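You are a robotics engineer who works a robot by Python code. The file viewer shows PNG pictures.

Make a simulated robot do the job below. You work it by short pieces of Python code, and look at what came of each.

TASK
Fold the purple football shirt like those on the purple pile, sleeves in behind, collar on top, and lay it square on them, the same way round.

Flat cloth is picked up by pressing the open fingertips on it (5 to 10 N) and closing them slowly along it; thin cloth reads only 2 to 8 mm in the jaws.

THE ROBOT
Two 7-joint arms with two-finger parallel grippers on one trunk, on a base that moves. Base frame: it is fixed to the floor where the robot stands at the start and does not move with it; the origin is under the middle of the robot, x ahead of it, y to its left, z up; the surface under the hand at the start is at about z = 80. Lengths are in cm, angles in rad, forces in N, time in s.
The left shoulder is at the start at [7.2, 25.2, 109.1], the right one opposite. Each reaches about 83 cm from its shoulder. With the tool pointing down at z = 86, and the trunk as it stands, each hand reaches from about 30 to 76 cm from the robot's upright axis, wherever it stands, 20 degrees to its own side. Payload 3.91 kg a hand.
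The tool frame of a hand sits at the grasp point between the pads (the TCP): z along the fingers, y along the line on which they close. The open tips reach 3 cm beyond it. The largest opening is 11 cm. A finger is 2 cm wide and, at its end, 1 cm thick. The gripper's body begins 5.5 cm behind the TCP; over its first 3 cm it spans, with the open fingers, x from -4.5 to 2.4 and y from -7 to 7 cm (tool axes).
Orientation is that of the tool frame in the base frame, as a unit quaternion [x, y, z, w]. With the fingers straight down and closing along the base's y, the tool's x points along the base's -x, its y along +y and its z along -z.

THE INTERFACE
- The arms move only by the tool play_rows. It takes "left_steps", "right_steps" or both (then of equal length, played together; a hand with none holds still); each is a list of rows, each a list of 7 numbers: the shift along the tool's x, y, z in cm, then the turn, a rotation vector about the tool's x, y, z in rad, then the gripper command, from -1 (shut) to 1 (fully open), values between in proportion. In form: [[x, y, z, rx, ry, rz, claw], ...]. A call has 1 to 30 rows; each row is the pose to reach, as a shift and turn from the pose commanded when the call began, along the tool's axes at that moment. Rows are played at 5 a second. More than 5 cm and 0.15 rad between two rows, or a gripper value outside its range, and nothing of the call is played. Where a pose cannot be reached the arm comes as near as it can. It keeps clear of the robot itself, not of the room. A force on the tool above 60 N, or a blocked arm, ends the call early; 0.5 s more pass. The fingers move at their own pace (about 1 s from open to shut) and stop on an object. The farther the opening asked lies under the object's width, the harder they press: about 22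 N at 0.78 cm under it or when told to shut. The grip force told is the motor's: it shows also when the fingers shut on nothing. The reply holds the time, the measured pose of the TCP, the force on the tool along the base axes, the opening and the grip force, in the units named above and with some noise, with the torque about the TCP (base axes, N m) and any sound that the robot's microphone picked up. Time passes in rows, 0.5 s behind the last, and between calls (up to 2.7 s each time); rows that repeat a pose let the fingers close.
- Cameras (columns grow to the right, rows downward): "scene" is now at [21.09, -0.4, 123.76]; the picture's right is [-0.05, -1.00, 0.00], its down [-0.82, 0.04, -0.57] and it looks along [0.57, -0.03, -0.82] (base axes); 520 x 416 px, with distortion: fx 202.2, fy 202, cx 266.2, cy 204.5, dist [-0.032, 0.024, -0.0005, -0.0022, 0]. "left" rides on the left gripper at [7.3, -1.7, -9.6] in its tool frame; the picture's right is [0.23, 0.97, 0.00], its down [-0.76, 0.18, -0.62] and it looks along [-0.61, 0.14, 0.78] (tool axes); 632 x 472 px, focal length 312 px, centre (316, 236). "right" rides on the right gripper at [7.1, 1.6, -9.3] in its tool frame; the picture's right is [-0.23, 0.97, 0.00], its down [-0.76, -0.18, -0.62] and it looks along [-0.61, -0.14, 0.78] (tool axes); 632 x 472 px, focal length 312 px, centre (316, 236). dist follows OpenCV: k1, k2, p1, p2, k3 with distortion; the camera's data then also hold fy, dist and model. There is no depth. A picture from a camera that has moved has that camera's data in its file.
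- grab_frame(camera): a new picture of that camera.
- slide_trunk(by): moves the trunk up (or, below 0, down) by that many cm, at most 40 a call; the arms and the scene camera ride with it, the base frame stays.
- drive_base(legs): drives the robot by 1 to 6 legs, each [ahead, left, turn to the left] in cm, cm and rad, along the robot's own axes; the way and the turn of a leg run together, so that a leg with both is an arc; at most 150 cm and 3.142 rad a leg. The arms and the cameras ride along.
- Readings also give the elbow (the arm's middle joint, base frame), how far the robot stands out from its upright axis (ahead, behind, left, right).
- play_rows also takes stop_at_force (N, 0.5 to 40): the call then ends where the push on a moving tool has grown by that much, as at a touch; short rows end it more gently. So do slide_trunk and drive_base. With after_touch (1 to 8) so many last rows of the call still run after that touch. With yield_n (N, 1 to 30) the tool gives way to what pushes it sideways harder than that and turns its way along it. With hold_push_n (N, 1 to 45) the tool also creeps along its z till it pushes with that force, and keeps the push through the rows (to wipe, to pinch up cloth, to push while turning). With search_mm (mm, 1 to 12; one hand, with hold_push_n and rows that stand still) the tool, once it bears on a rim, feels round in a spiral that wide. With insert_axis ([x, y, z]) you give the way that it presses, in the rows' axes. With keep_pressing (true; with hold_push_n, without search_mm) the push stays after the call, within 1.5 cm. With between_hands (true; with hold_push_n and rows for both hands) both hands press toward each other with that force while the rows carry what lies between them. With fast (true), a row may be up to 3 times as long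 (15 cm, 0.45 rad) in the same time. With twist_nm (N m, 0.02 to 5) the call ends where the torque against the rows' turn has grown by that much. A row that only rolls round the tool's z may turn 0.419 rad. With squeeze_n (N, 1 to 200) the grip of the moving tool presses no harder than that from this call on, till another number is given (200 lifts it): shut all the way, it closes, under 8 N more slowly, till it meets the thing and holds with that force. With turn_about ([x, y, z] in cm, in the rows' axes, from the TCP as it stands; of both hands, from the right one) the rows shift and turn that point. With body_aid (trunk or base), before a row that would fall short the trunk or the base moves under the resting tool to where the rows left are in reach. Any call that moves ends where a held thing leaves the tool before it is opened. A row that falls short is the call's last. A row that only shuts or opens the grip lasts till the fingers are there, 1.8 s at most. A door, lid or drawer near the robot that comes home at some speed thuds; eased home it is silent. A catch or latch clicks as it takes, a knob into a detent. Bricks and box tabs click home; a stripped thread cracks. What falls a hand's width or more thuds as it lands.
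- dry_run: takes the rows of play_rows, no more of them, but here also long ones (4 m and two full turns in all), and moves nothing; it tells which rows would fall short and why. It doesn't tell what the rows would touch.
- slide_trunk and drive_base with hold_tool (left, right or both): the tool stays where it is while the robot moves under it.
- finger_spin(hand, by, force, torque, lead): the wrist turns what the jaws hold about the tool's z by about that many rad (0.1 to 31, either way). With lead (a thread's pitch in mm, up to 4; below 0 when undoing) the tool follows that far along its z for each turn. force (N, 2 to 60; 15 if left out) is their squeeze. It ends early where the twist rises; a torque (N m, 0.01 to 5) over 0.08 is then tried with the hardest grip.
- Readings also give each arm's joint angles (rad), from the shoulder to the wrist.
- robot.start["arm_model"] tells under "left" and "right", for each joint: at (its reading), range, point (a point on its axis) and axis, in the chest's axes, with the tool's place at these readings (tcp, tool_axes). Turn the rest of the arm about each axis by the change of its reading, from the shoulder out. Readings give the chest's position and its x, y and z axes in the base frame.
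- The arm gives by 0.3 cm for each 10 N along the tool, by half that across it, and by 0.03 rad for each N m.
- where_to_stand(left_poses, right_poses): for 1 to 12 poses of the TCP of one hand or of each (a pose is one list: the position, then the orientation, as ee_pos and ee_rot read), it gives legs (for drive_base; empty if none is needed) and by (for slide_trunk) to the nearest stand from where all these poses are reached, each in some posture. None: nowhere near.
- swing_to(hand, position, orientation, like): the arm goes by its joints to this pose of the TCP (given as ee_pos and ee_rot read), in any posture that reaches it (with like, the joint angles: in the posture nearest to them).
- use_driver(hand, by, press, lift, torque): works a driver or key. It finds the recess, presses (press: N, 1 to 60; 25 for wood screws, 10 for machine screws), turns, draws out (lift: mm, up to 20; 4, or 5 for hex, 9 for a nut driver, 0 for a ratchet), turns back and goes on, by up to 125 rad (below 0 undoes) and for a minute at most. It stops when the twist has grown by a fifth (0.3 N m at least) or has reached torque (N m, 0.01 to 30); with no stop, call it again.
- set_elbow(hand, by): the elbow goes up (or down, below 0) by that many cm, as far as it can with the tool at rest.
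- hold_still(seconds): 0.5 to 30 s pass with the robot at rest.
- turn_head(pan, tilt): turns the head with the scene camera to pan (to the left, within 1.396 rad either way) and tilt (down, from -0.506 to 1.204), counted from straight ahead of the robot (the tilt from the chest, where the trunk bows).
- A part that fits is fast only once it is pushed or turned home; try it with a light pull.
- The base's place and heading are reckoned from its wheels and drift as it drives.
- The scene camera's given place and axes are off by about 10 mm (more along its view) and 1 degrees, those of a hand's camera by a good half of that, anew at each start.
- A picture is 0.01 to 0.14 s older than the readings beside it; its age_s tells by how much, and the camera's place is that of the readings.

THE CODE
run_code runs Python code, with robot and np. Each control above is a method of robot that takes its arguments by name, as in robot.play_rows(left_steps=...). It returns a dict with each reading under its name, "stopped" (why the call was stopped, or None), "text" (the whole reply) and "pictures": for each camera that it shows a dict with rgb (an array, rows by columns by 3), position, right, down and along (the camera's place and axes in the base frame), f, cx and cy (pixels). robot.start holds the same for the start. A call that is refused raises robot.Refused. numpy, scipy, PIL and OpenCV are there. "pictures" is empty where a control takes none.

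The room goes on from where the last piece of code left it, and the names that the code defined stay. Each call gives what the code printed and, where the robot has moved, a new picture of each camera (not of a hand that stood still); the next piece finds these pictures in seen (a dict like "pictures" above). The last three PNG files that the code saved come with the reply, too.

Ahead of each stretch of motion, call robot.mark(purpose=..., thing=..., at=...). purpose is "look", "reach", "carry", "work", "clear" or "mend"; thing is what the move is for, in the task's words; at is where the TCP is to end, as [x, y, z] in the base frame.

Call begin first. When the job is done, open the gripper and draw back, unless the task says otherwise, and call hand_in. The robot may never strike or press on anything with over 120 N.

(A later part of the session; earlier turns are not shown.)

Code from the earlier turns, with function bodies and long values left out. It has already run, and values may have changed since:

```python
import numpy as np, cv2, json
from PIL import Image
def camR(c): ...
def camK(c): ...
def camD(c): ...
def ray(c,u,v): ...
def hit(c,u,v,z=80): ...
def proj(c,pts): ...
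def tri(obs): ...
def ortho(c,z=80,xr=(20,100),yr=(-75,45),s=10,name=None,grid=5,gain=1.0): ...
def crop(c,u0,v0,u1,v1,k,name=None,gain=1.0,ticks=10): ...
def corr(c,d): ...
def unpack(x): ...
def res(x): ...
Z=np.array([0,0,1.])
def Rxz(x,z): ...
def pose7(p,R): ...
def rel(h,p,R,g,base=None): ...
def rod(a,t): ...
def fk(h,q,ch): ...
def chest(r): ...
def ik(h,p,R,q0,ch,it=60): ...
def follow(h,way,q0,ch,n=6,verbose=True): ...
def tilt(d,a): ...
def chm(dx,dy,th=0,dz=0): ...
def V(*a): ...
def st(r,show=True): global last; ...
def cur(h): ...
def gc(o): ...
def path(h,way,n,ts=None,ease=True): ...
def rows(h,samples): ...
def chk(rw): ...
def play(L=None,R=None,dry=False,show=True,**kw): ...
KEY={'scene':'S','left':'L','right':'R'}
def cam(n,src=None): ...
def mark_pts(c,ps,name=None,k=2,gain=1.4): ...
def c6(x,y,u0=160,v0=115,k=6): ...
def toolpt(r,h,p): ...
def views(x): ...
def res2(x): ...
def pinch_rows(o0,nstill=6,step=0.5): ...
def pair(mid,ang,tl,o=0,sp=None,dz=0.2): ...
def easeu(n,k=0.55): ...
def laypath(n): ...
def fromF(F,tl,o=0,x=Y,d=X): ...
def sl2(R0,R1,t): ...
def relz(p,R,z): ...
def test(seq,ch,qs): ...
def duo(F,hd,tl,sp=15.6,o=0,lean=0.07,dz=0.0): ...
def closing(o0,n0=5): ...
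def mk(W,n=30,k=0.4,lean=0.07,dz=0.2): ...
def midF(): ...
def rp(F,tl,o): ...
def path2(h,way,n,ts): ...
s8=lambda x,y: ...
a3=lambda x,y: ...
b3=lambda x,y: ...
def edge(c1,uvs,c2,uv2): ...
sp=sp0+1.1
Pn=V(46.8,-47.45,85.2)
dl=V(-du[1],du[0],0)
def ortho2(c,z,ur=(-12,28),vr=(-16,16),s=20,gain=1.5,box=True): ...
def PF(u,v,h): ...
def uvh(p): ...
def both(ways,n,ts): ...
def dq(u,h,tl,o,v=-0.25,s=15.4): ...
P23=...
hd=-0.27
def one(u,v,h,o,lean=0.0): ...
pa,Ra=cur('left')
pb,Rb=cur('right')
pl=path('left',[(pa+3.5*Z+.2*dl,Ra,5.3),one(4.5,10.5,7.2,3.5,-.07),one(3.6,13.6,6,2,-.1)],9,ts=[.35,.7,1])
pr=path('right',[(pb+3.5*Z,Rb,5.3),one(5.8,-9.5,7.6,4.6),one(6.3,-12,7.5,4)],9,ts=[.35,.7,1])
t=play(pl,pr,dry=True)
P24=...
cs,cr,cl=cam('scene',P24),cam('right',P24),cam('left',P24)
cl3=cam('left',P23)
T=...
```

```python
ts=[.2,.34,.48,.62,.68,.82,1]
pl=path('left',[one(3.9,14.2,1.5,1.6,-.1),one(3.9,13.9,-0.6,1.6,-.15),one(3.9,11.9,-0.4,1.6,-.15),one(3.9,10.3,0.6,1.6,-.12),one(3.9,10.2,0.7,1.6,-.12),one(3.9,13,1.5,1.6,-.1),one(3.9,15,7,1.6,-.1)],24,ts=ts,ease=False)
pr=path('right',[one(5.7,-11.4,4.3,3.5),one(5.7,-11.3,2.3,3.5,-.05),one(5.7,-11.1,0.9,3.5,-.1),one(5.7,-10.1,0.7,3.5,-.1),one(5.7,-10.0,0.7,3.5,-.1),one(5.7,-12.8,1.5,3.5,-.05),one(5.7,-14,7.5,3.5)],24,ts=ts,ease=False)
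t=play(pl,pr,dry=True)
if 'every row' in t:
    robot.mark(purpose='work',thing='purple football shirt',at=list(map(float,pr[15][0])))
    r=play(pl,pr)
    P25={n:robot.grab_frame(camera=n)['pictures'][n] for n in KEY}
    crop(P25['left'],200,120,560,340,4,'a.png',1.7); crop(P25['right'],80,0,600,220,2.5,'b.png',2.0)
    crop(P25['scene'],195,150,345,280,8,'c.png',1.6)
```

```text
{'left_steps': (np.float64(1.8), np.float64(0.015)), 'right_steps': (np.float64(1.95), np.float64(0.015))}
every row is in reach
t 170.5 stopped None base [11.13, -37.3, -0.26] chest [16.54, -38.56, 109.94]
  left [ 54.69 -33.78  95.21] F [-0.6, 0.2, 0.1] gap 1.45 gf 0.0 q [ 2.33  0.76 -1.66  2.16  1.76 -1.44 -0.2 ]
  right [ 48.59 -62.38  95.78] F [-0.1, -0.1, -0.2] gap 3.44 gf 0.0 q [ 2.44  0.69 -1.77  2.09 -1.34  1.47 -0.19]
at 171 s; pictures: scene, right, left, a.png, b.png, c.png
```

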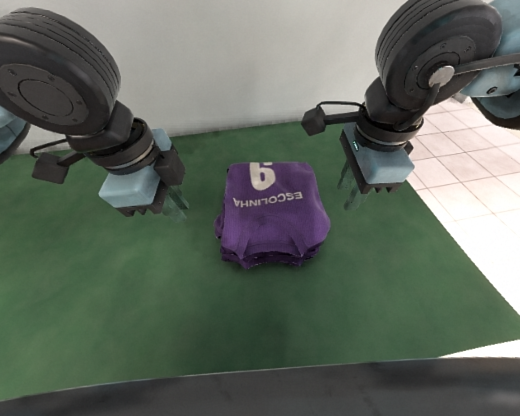

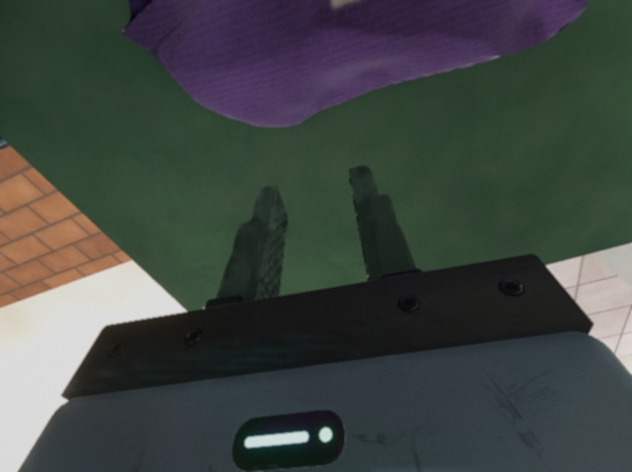

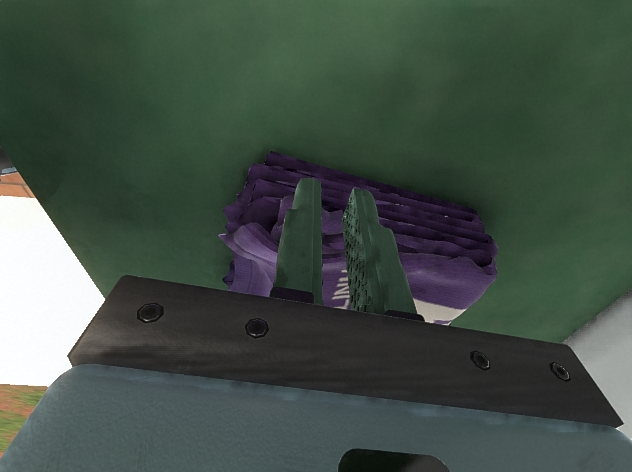

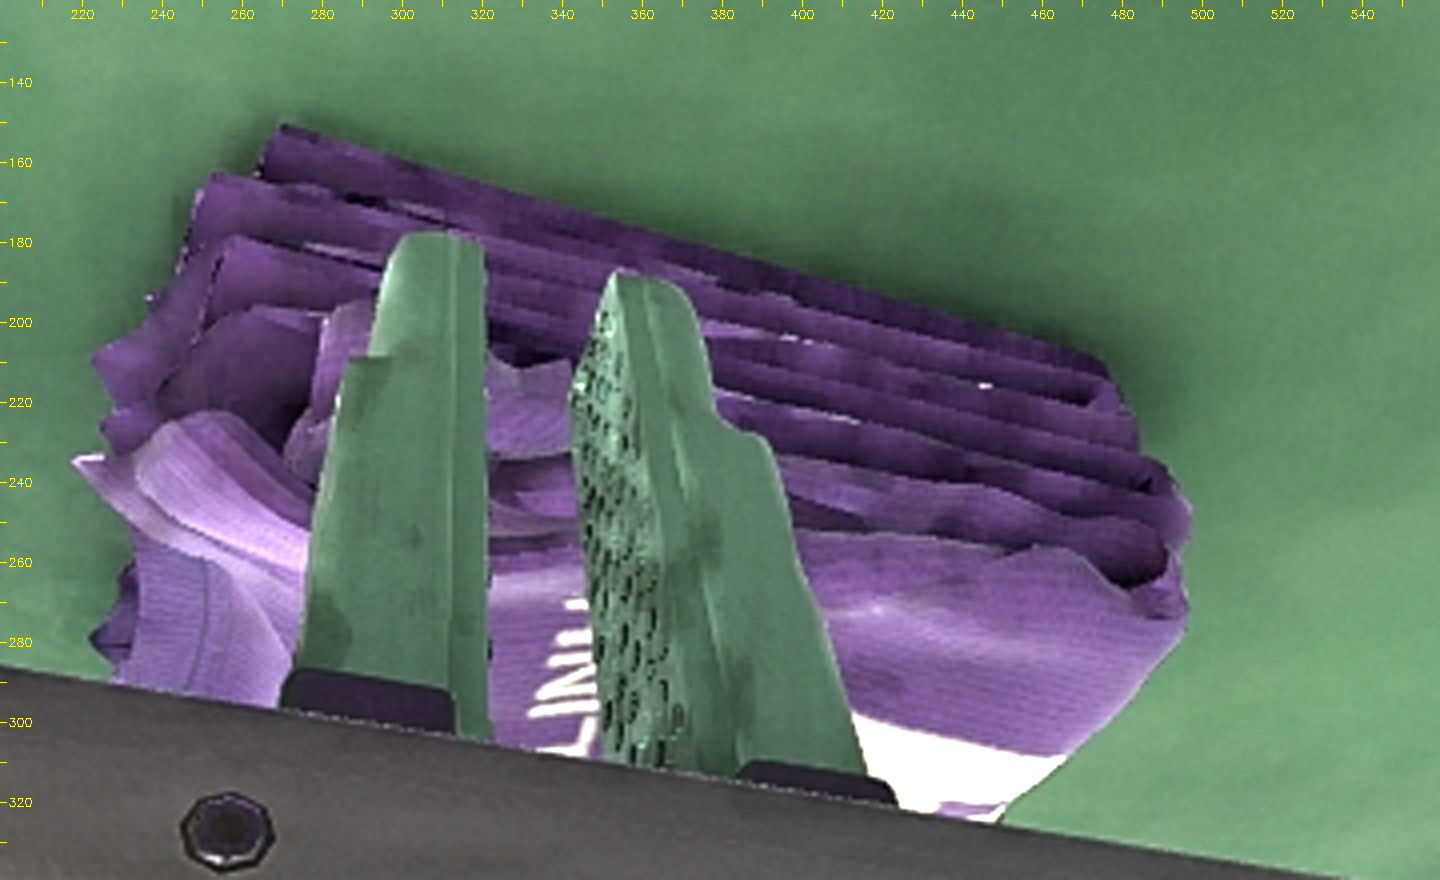

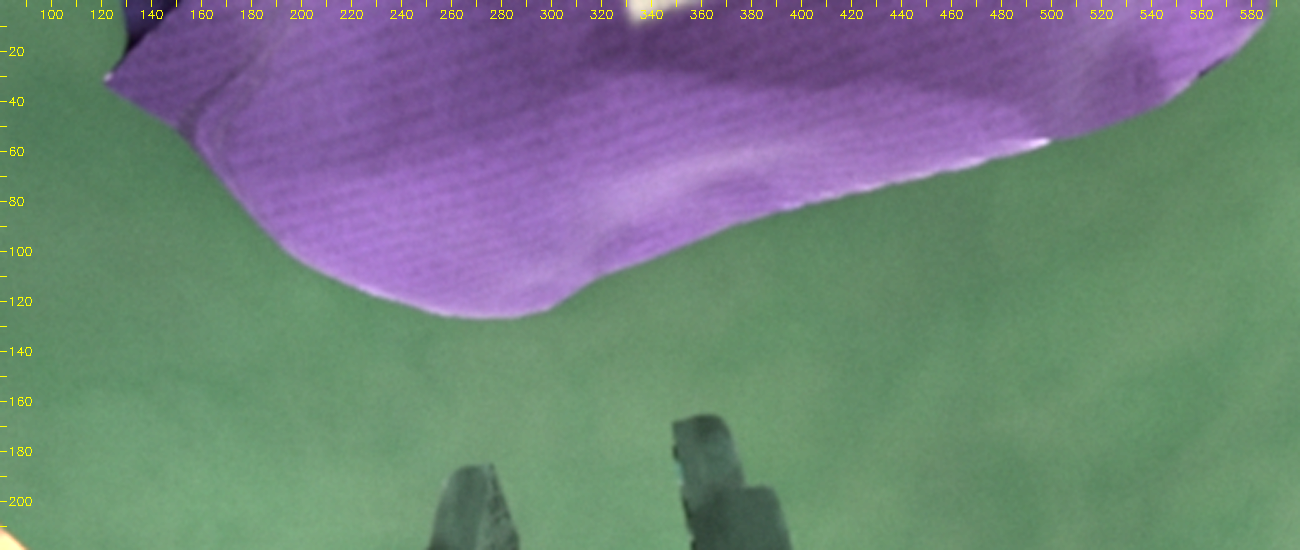

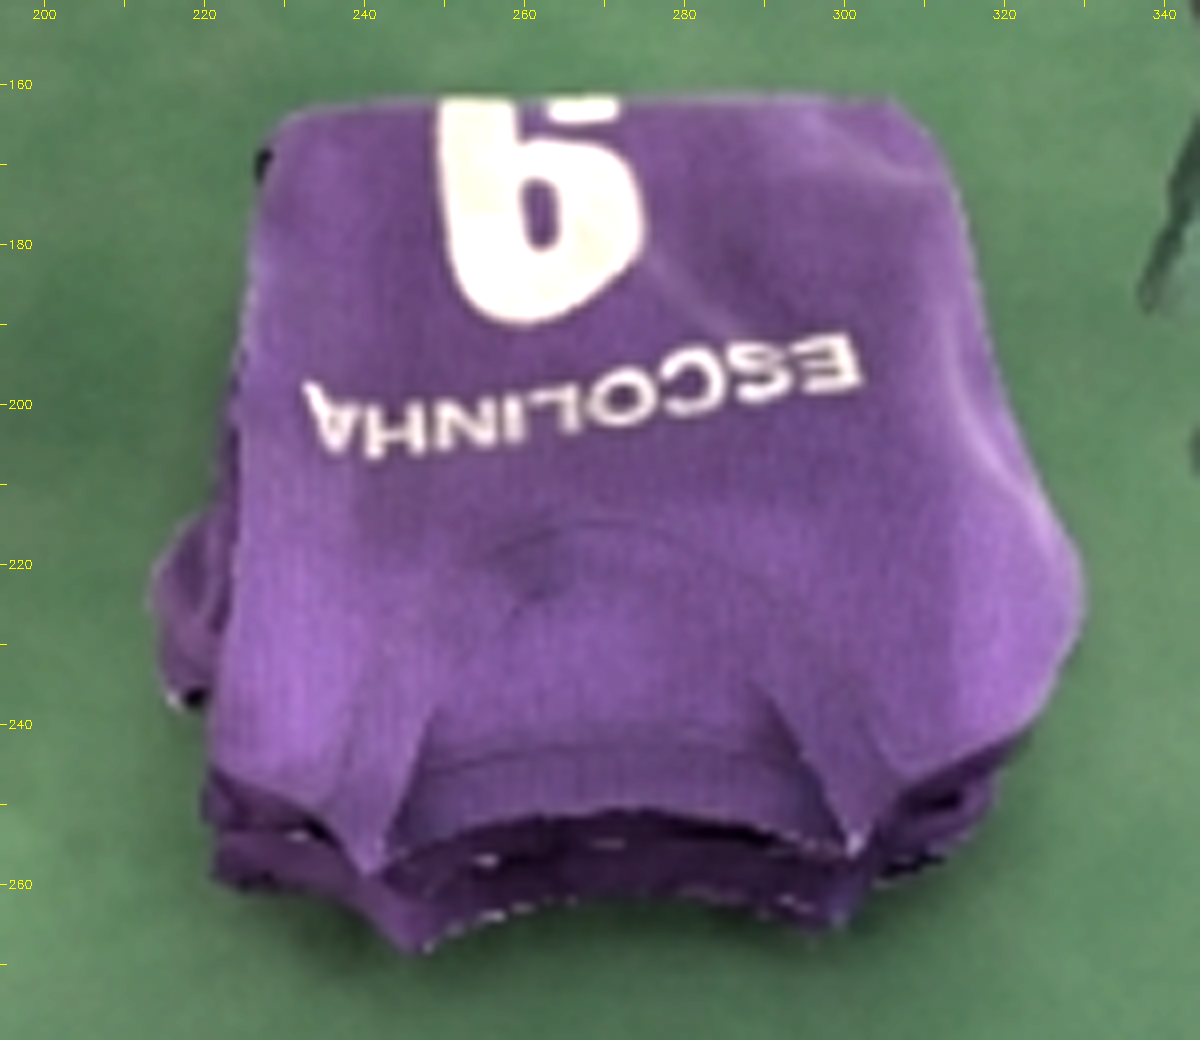

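```python
cs,cr,cl=cam('scene',P25),cam('right',P25),cam('left',P25)
T={'pile bottom L':[(cs,221,258.5),(cl,270,151)],'pile top L':[(cs,220,249),(cl,262,196.5)],
'colR':[(cs,301,255.5),(cr,121.5,31.5)],'colL':[(cs,240.5,258.5),(cl,217.5,234)],'E top':[(cs,302,197.5),(cr,332,9)],'shR':[(cs,330,224),(cr,275,127)],'shL':[(cs,220.5,243),(cl,250,222)],'farL':[(cs,229,165),(cl,497,277)],'farR':[(cs,309,164.5),(cr,575,18)],'hem':[(cs,215,236),(cl,281,199)]}
for k,v in T.items(): p,e=tri(v); print(k,uvh(p),np.round(e,2))
c4=cam('scene',P24)
for n,a,b,z in[('pile corner L',(217.7,258.7),(221,258.7),80.3),('pile collar L',(242.7,268.7),(246.7,268.3),82),('pile collar R',(295.3,266),(299,265.3),82)]: print(n,uvh(hit(c4,*a,z)),uvh(hit(cs,*b,z)))
Pold=Pn.copy(); Pn=Pold-0.7*dl
Image.fromarray(ortho2(cs,88.2,s=24)).save('c.png'); Pn=Pold
```

```text
pile bottom L [ 0.1  9.9 -4.7] [0.04 0.04]
pile top L [0.2 9.1 0.4] [0.06 0.06]
colR [-2.4 -5.7  1.9] [0.1 0.1]
colL [-2.5  5.1  1.5] [0.25 0.25]
E top [ 8.1 -7.   4.9] [0.06 0.06]
shR [  3.7 -12.2   1.8] [0.13 0.13]
shL [-0.   8.6  3. ] [0.2 0.2]
farL [19.4  8.   3.3] [0.02 0.02]
farR [ 20.1 -10.6   1.9] [0.3 0.3]
hem [ 1.9 10.   1.7] [0.31 0.31]
pile corner L [ 0.2 10.6 -4.9] [ 0.1  9.9 -4.9]
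pile collar L [-2.7  5.1 -3.2] [-2.7  4.3 -3.2]
pile collar R [-2.7 -5.3 -3.2] [-2.6 -6.  -3.2]
at 171 s; pictures: c.png
```

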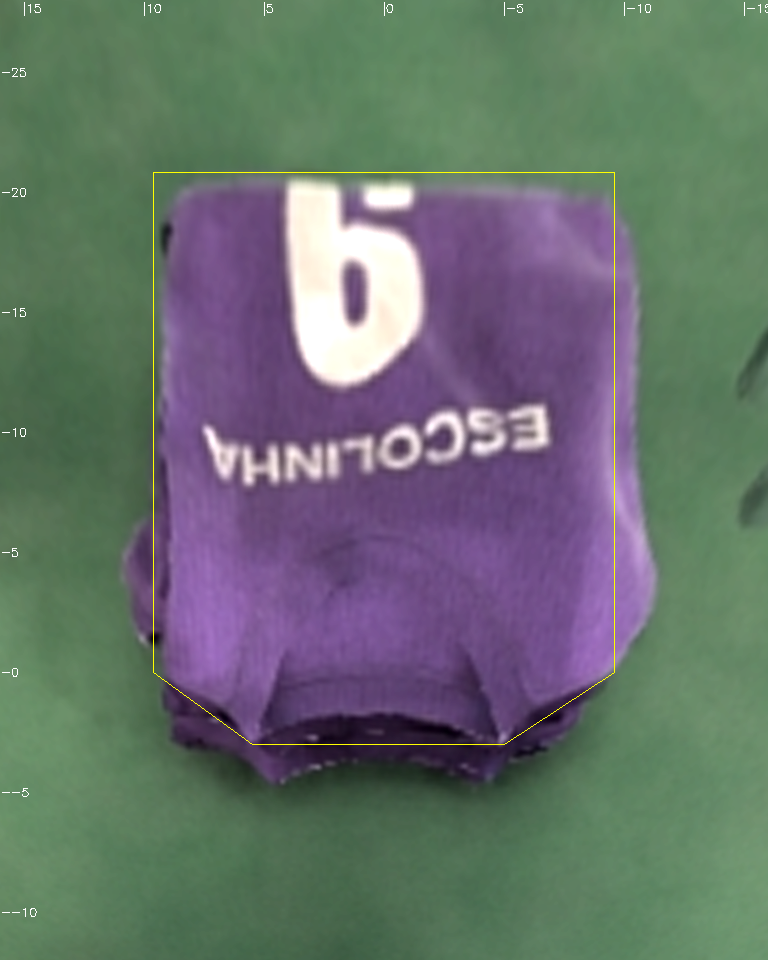

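```python
pl=path('left',[one(-2,20,20,11)],10)
pr=path('right',[one(-2,-20,20,11)],10)
print(one(-2,20,20,11)[0], one(-2,-20,20,11)[0])
r=play(pl,pr,dry=True)
print(r if not isinstance(r,dict) else r.get('text'))
```

```text
[ 50.21 -27.64 108.2 ] [ 39.54 -66.19 108.2 ]
{'left_steps': (np.float64(1.96), np.float64(0.013)), 'right_steps': (np.float64(2.06), np.float64(0.001))}
every row is in reach
every row is in reach
at 171 s; pictures: scene
```

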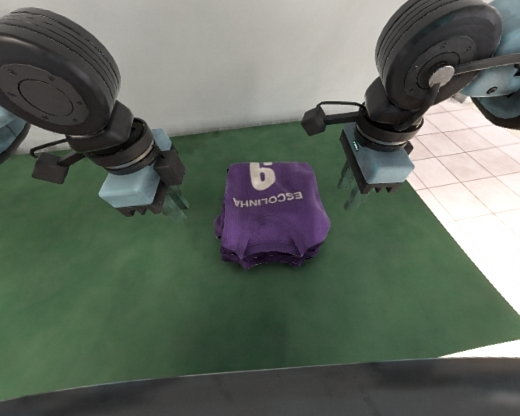

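```python
robot.mark(purpose='clear', thing='purple football shirt', at=[float(x) for x in one(-2,20,20,11)[0]])
r=play(pl,pr)
```

```text
t 173.0 stopped None base [11.13, -37.3, -0.26] chest [16.52, -38.56, 110.04]
  left [ 50.18 -27.71 108.22] F [-0.1, 0.0, 0.1] gap 10.96 gf 0.0 q [ 2.61  0.86 -1.49  2.22  2.12 -1.73 -0.16]
  right [ 39.47 -66.3  108.17] F [0.0, -0.1, 0.0] gap 10.98 gf 0.1 q [ 2.71  0.93 -1.6   2.24 -1.    1.69 -0.21]
at 173 s; pictures: scene, right, left
```

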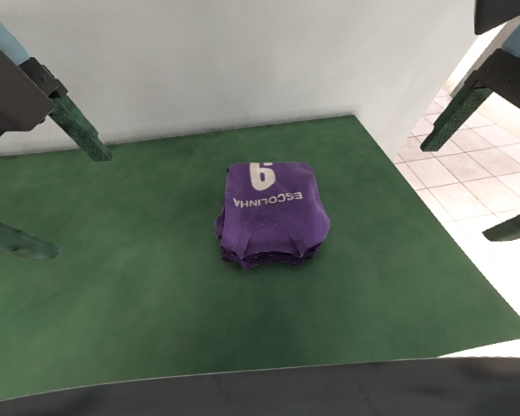

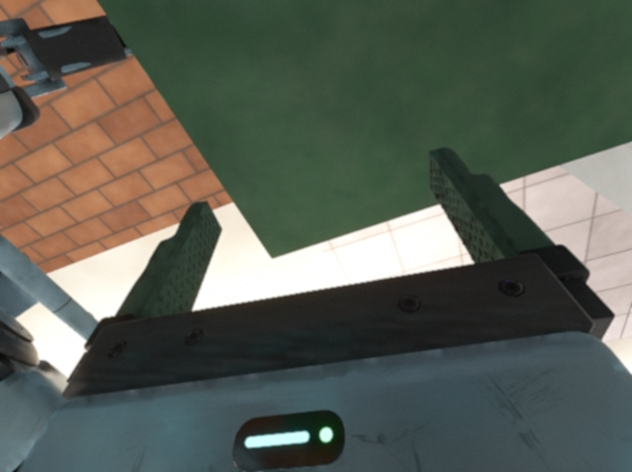

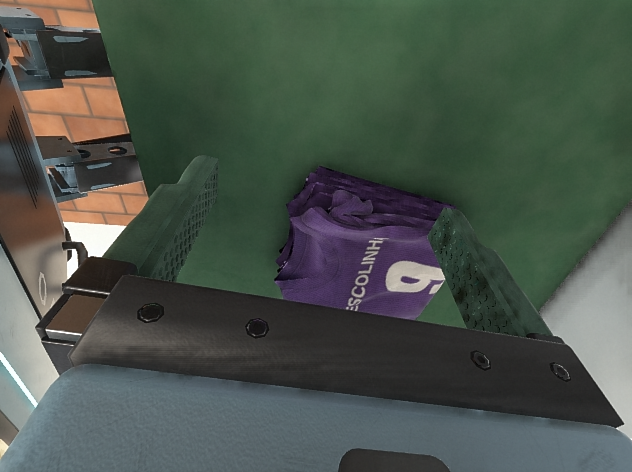

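```python
from PIL import Image
im=Image.fromarray(seen['scene']['rgb']).crop((190,140,360,290)).resize((850,750),Image.LANCZOS)
im=Image.fromarray(np.clip(np.asarray(im).astype(float)*1.4,0,255).astype('uint8')); im.save('final_scene.png')
im=Image.fromarray(seen['left']['rgb']).crop((255,150,475,330)).resize((880,720),Image.LANCZOS)
im=Image.fromarray(np.clip(np.asarray(im).astype(float)*1.4,0,255).astype('uint8')); im.save('final_left.png')
```

```text
at 173 s; pictures: final_scene.png, final_left.png
```

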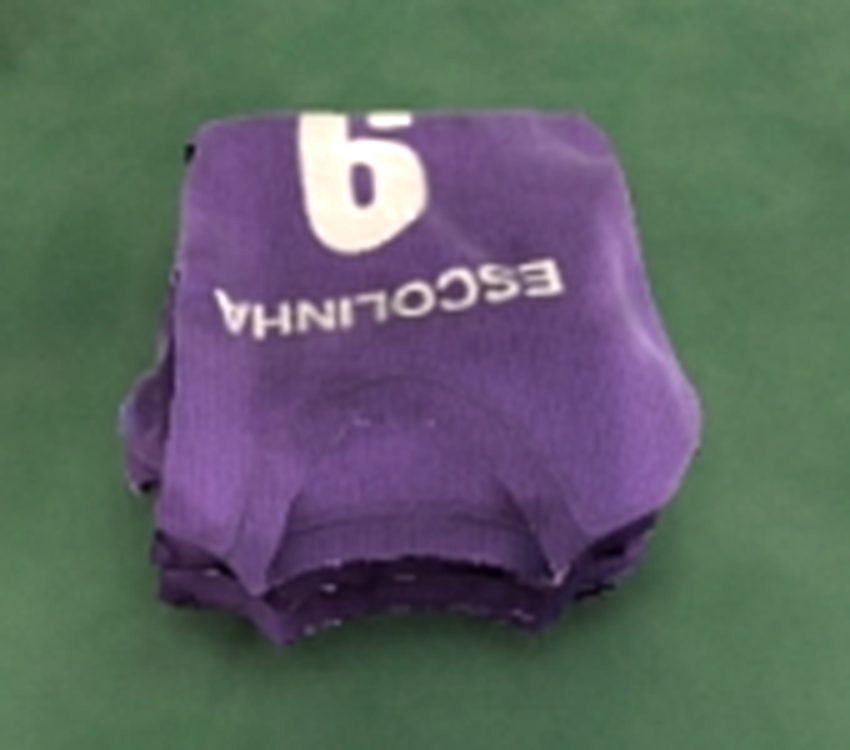

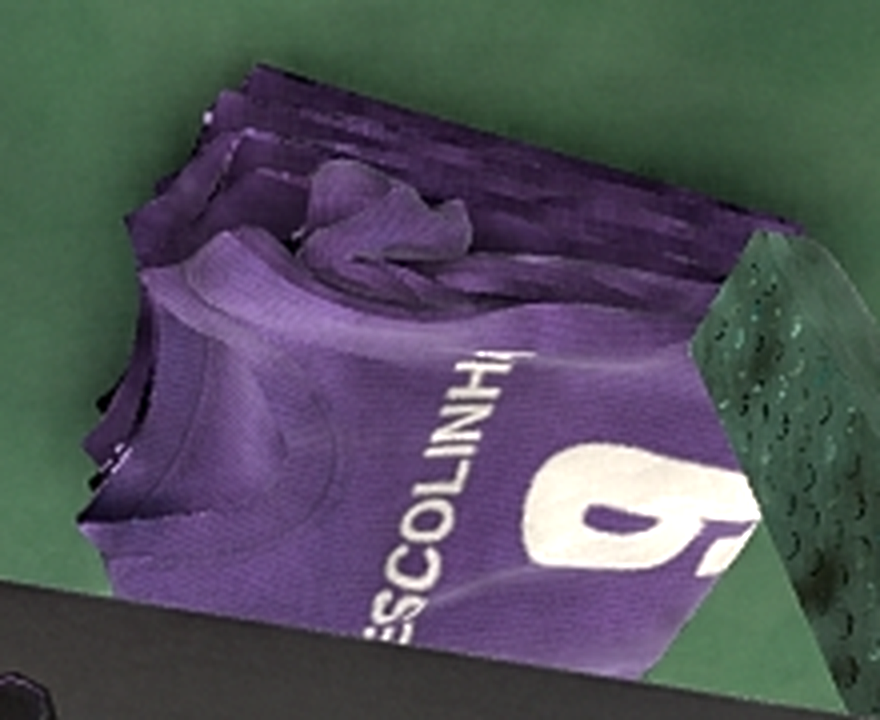

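Request:
hand_in()

```text
Handed in.
```

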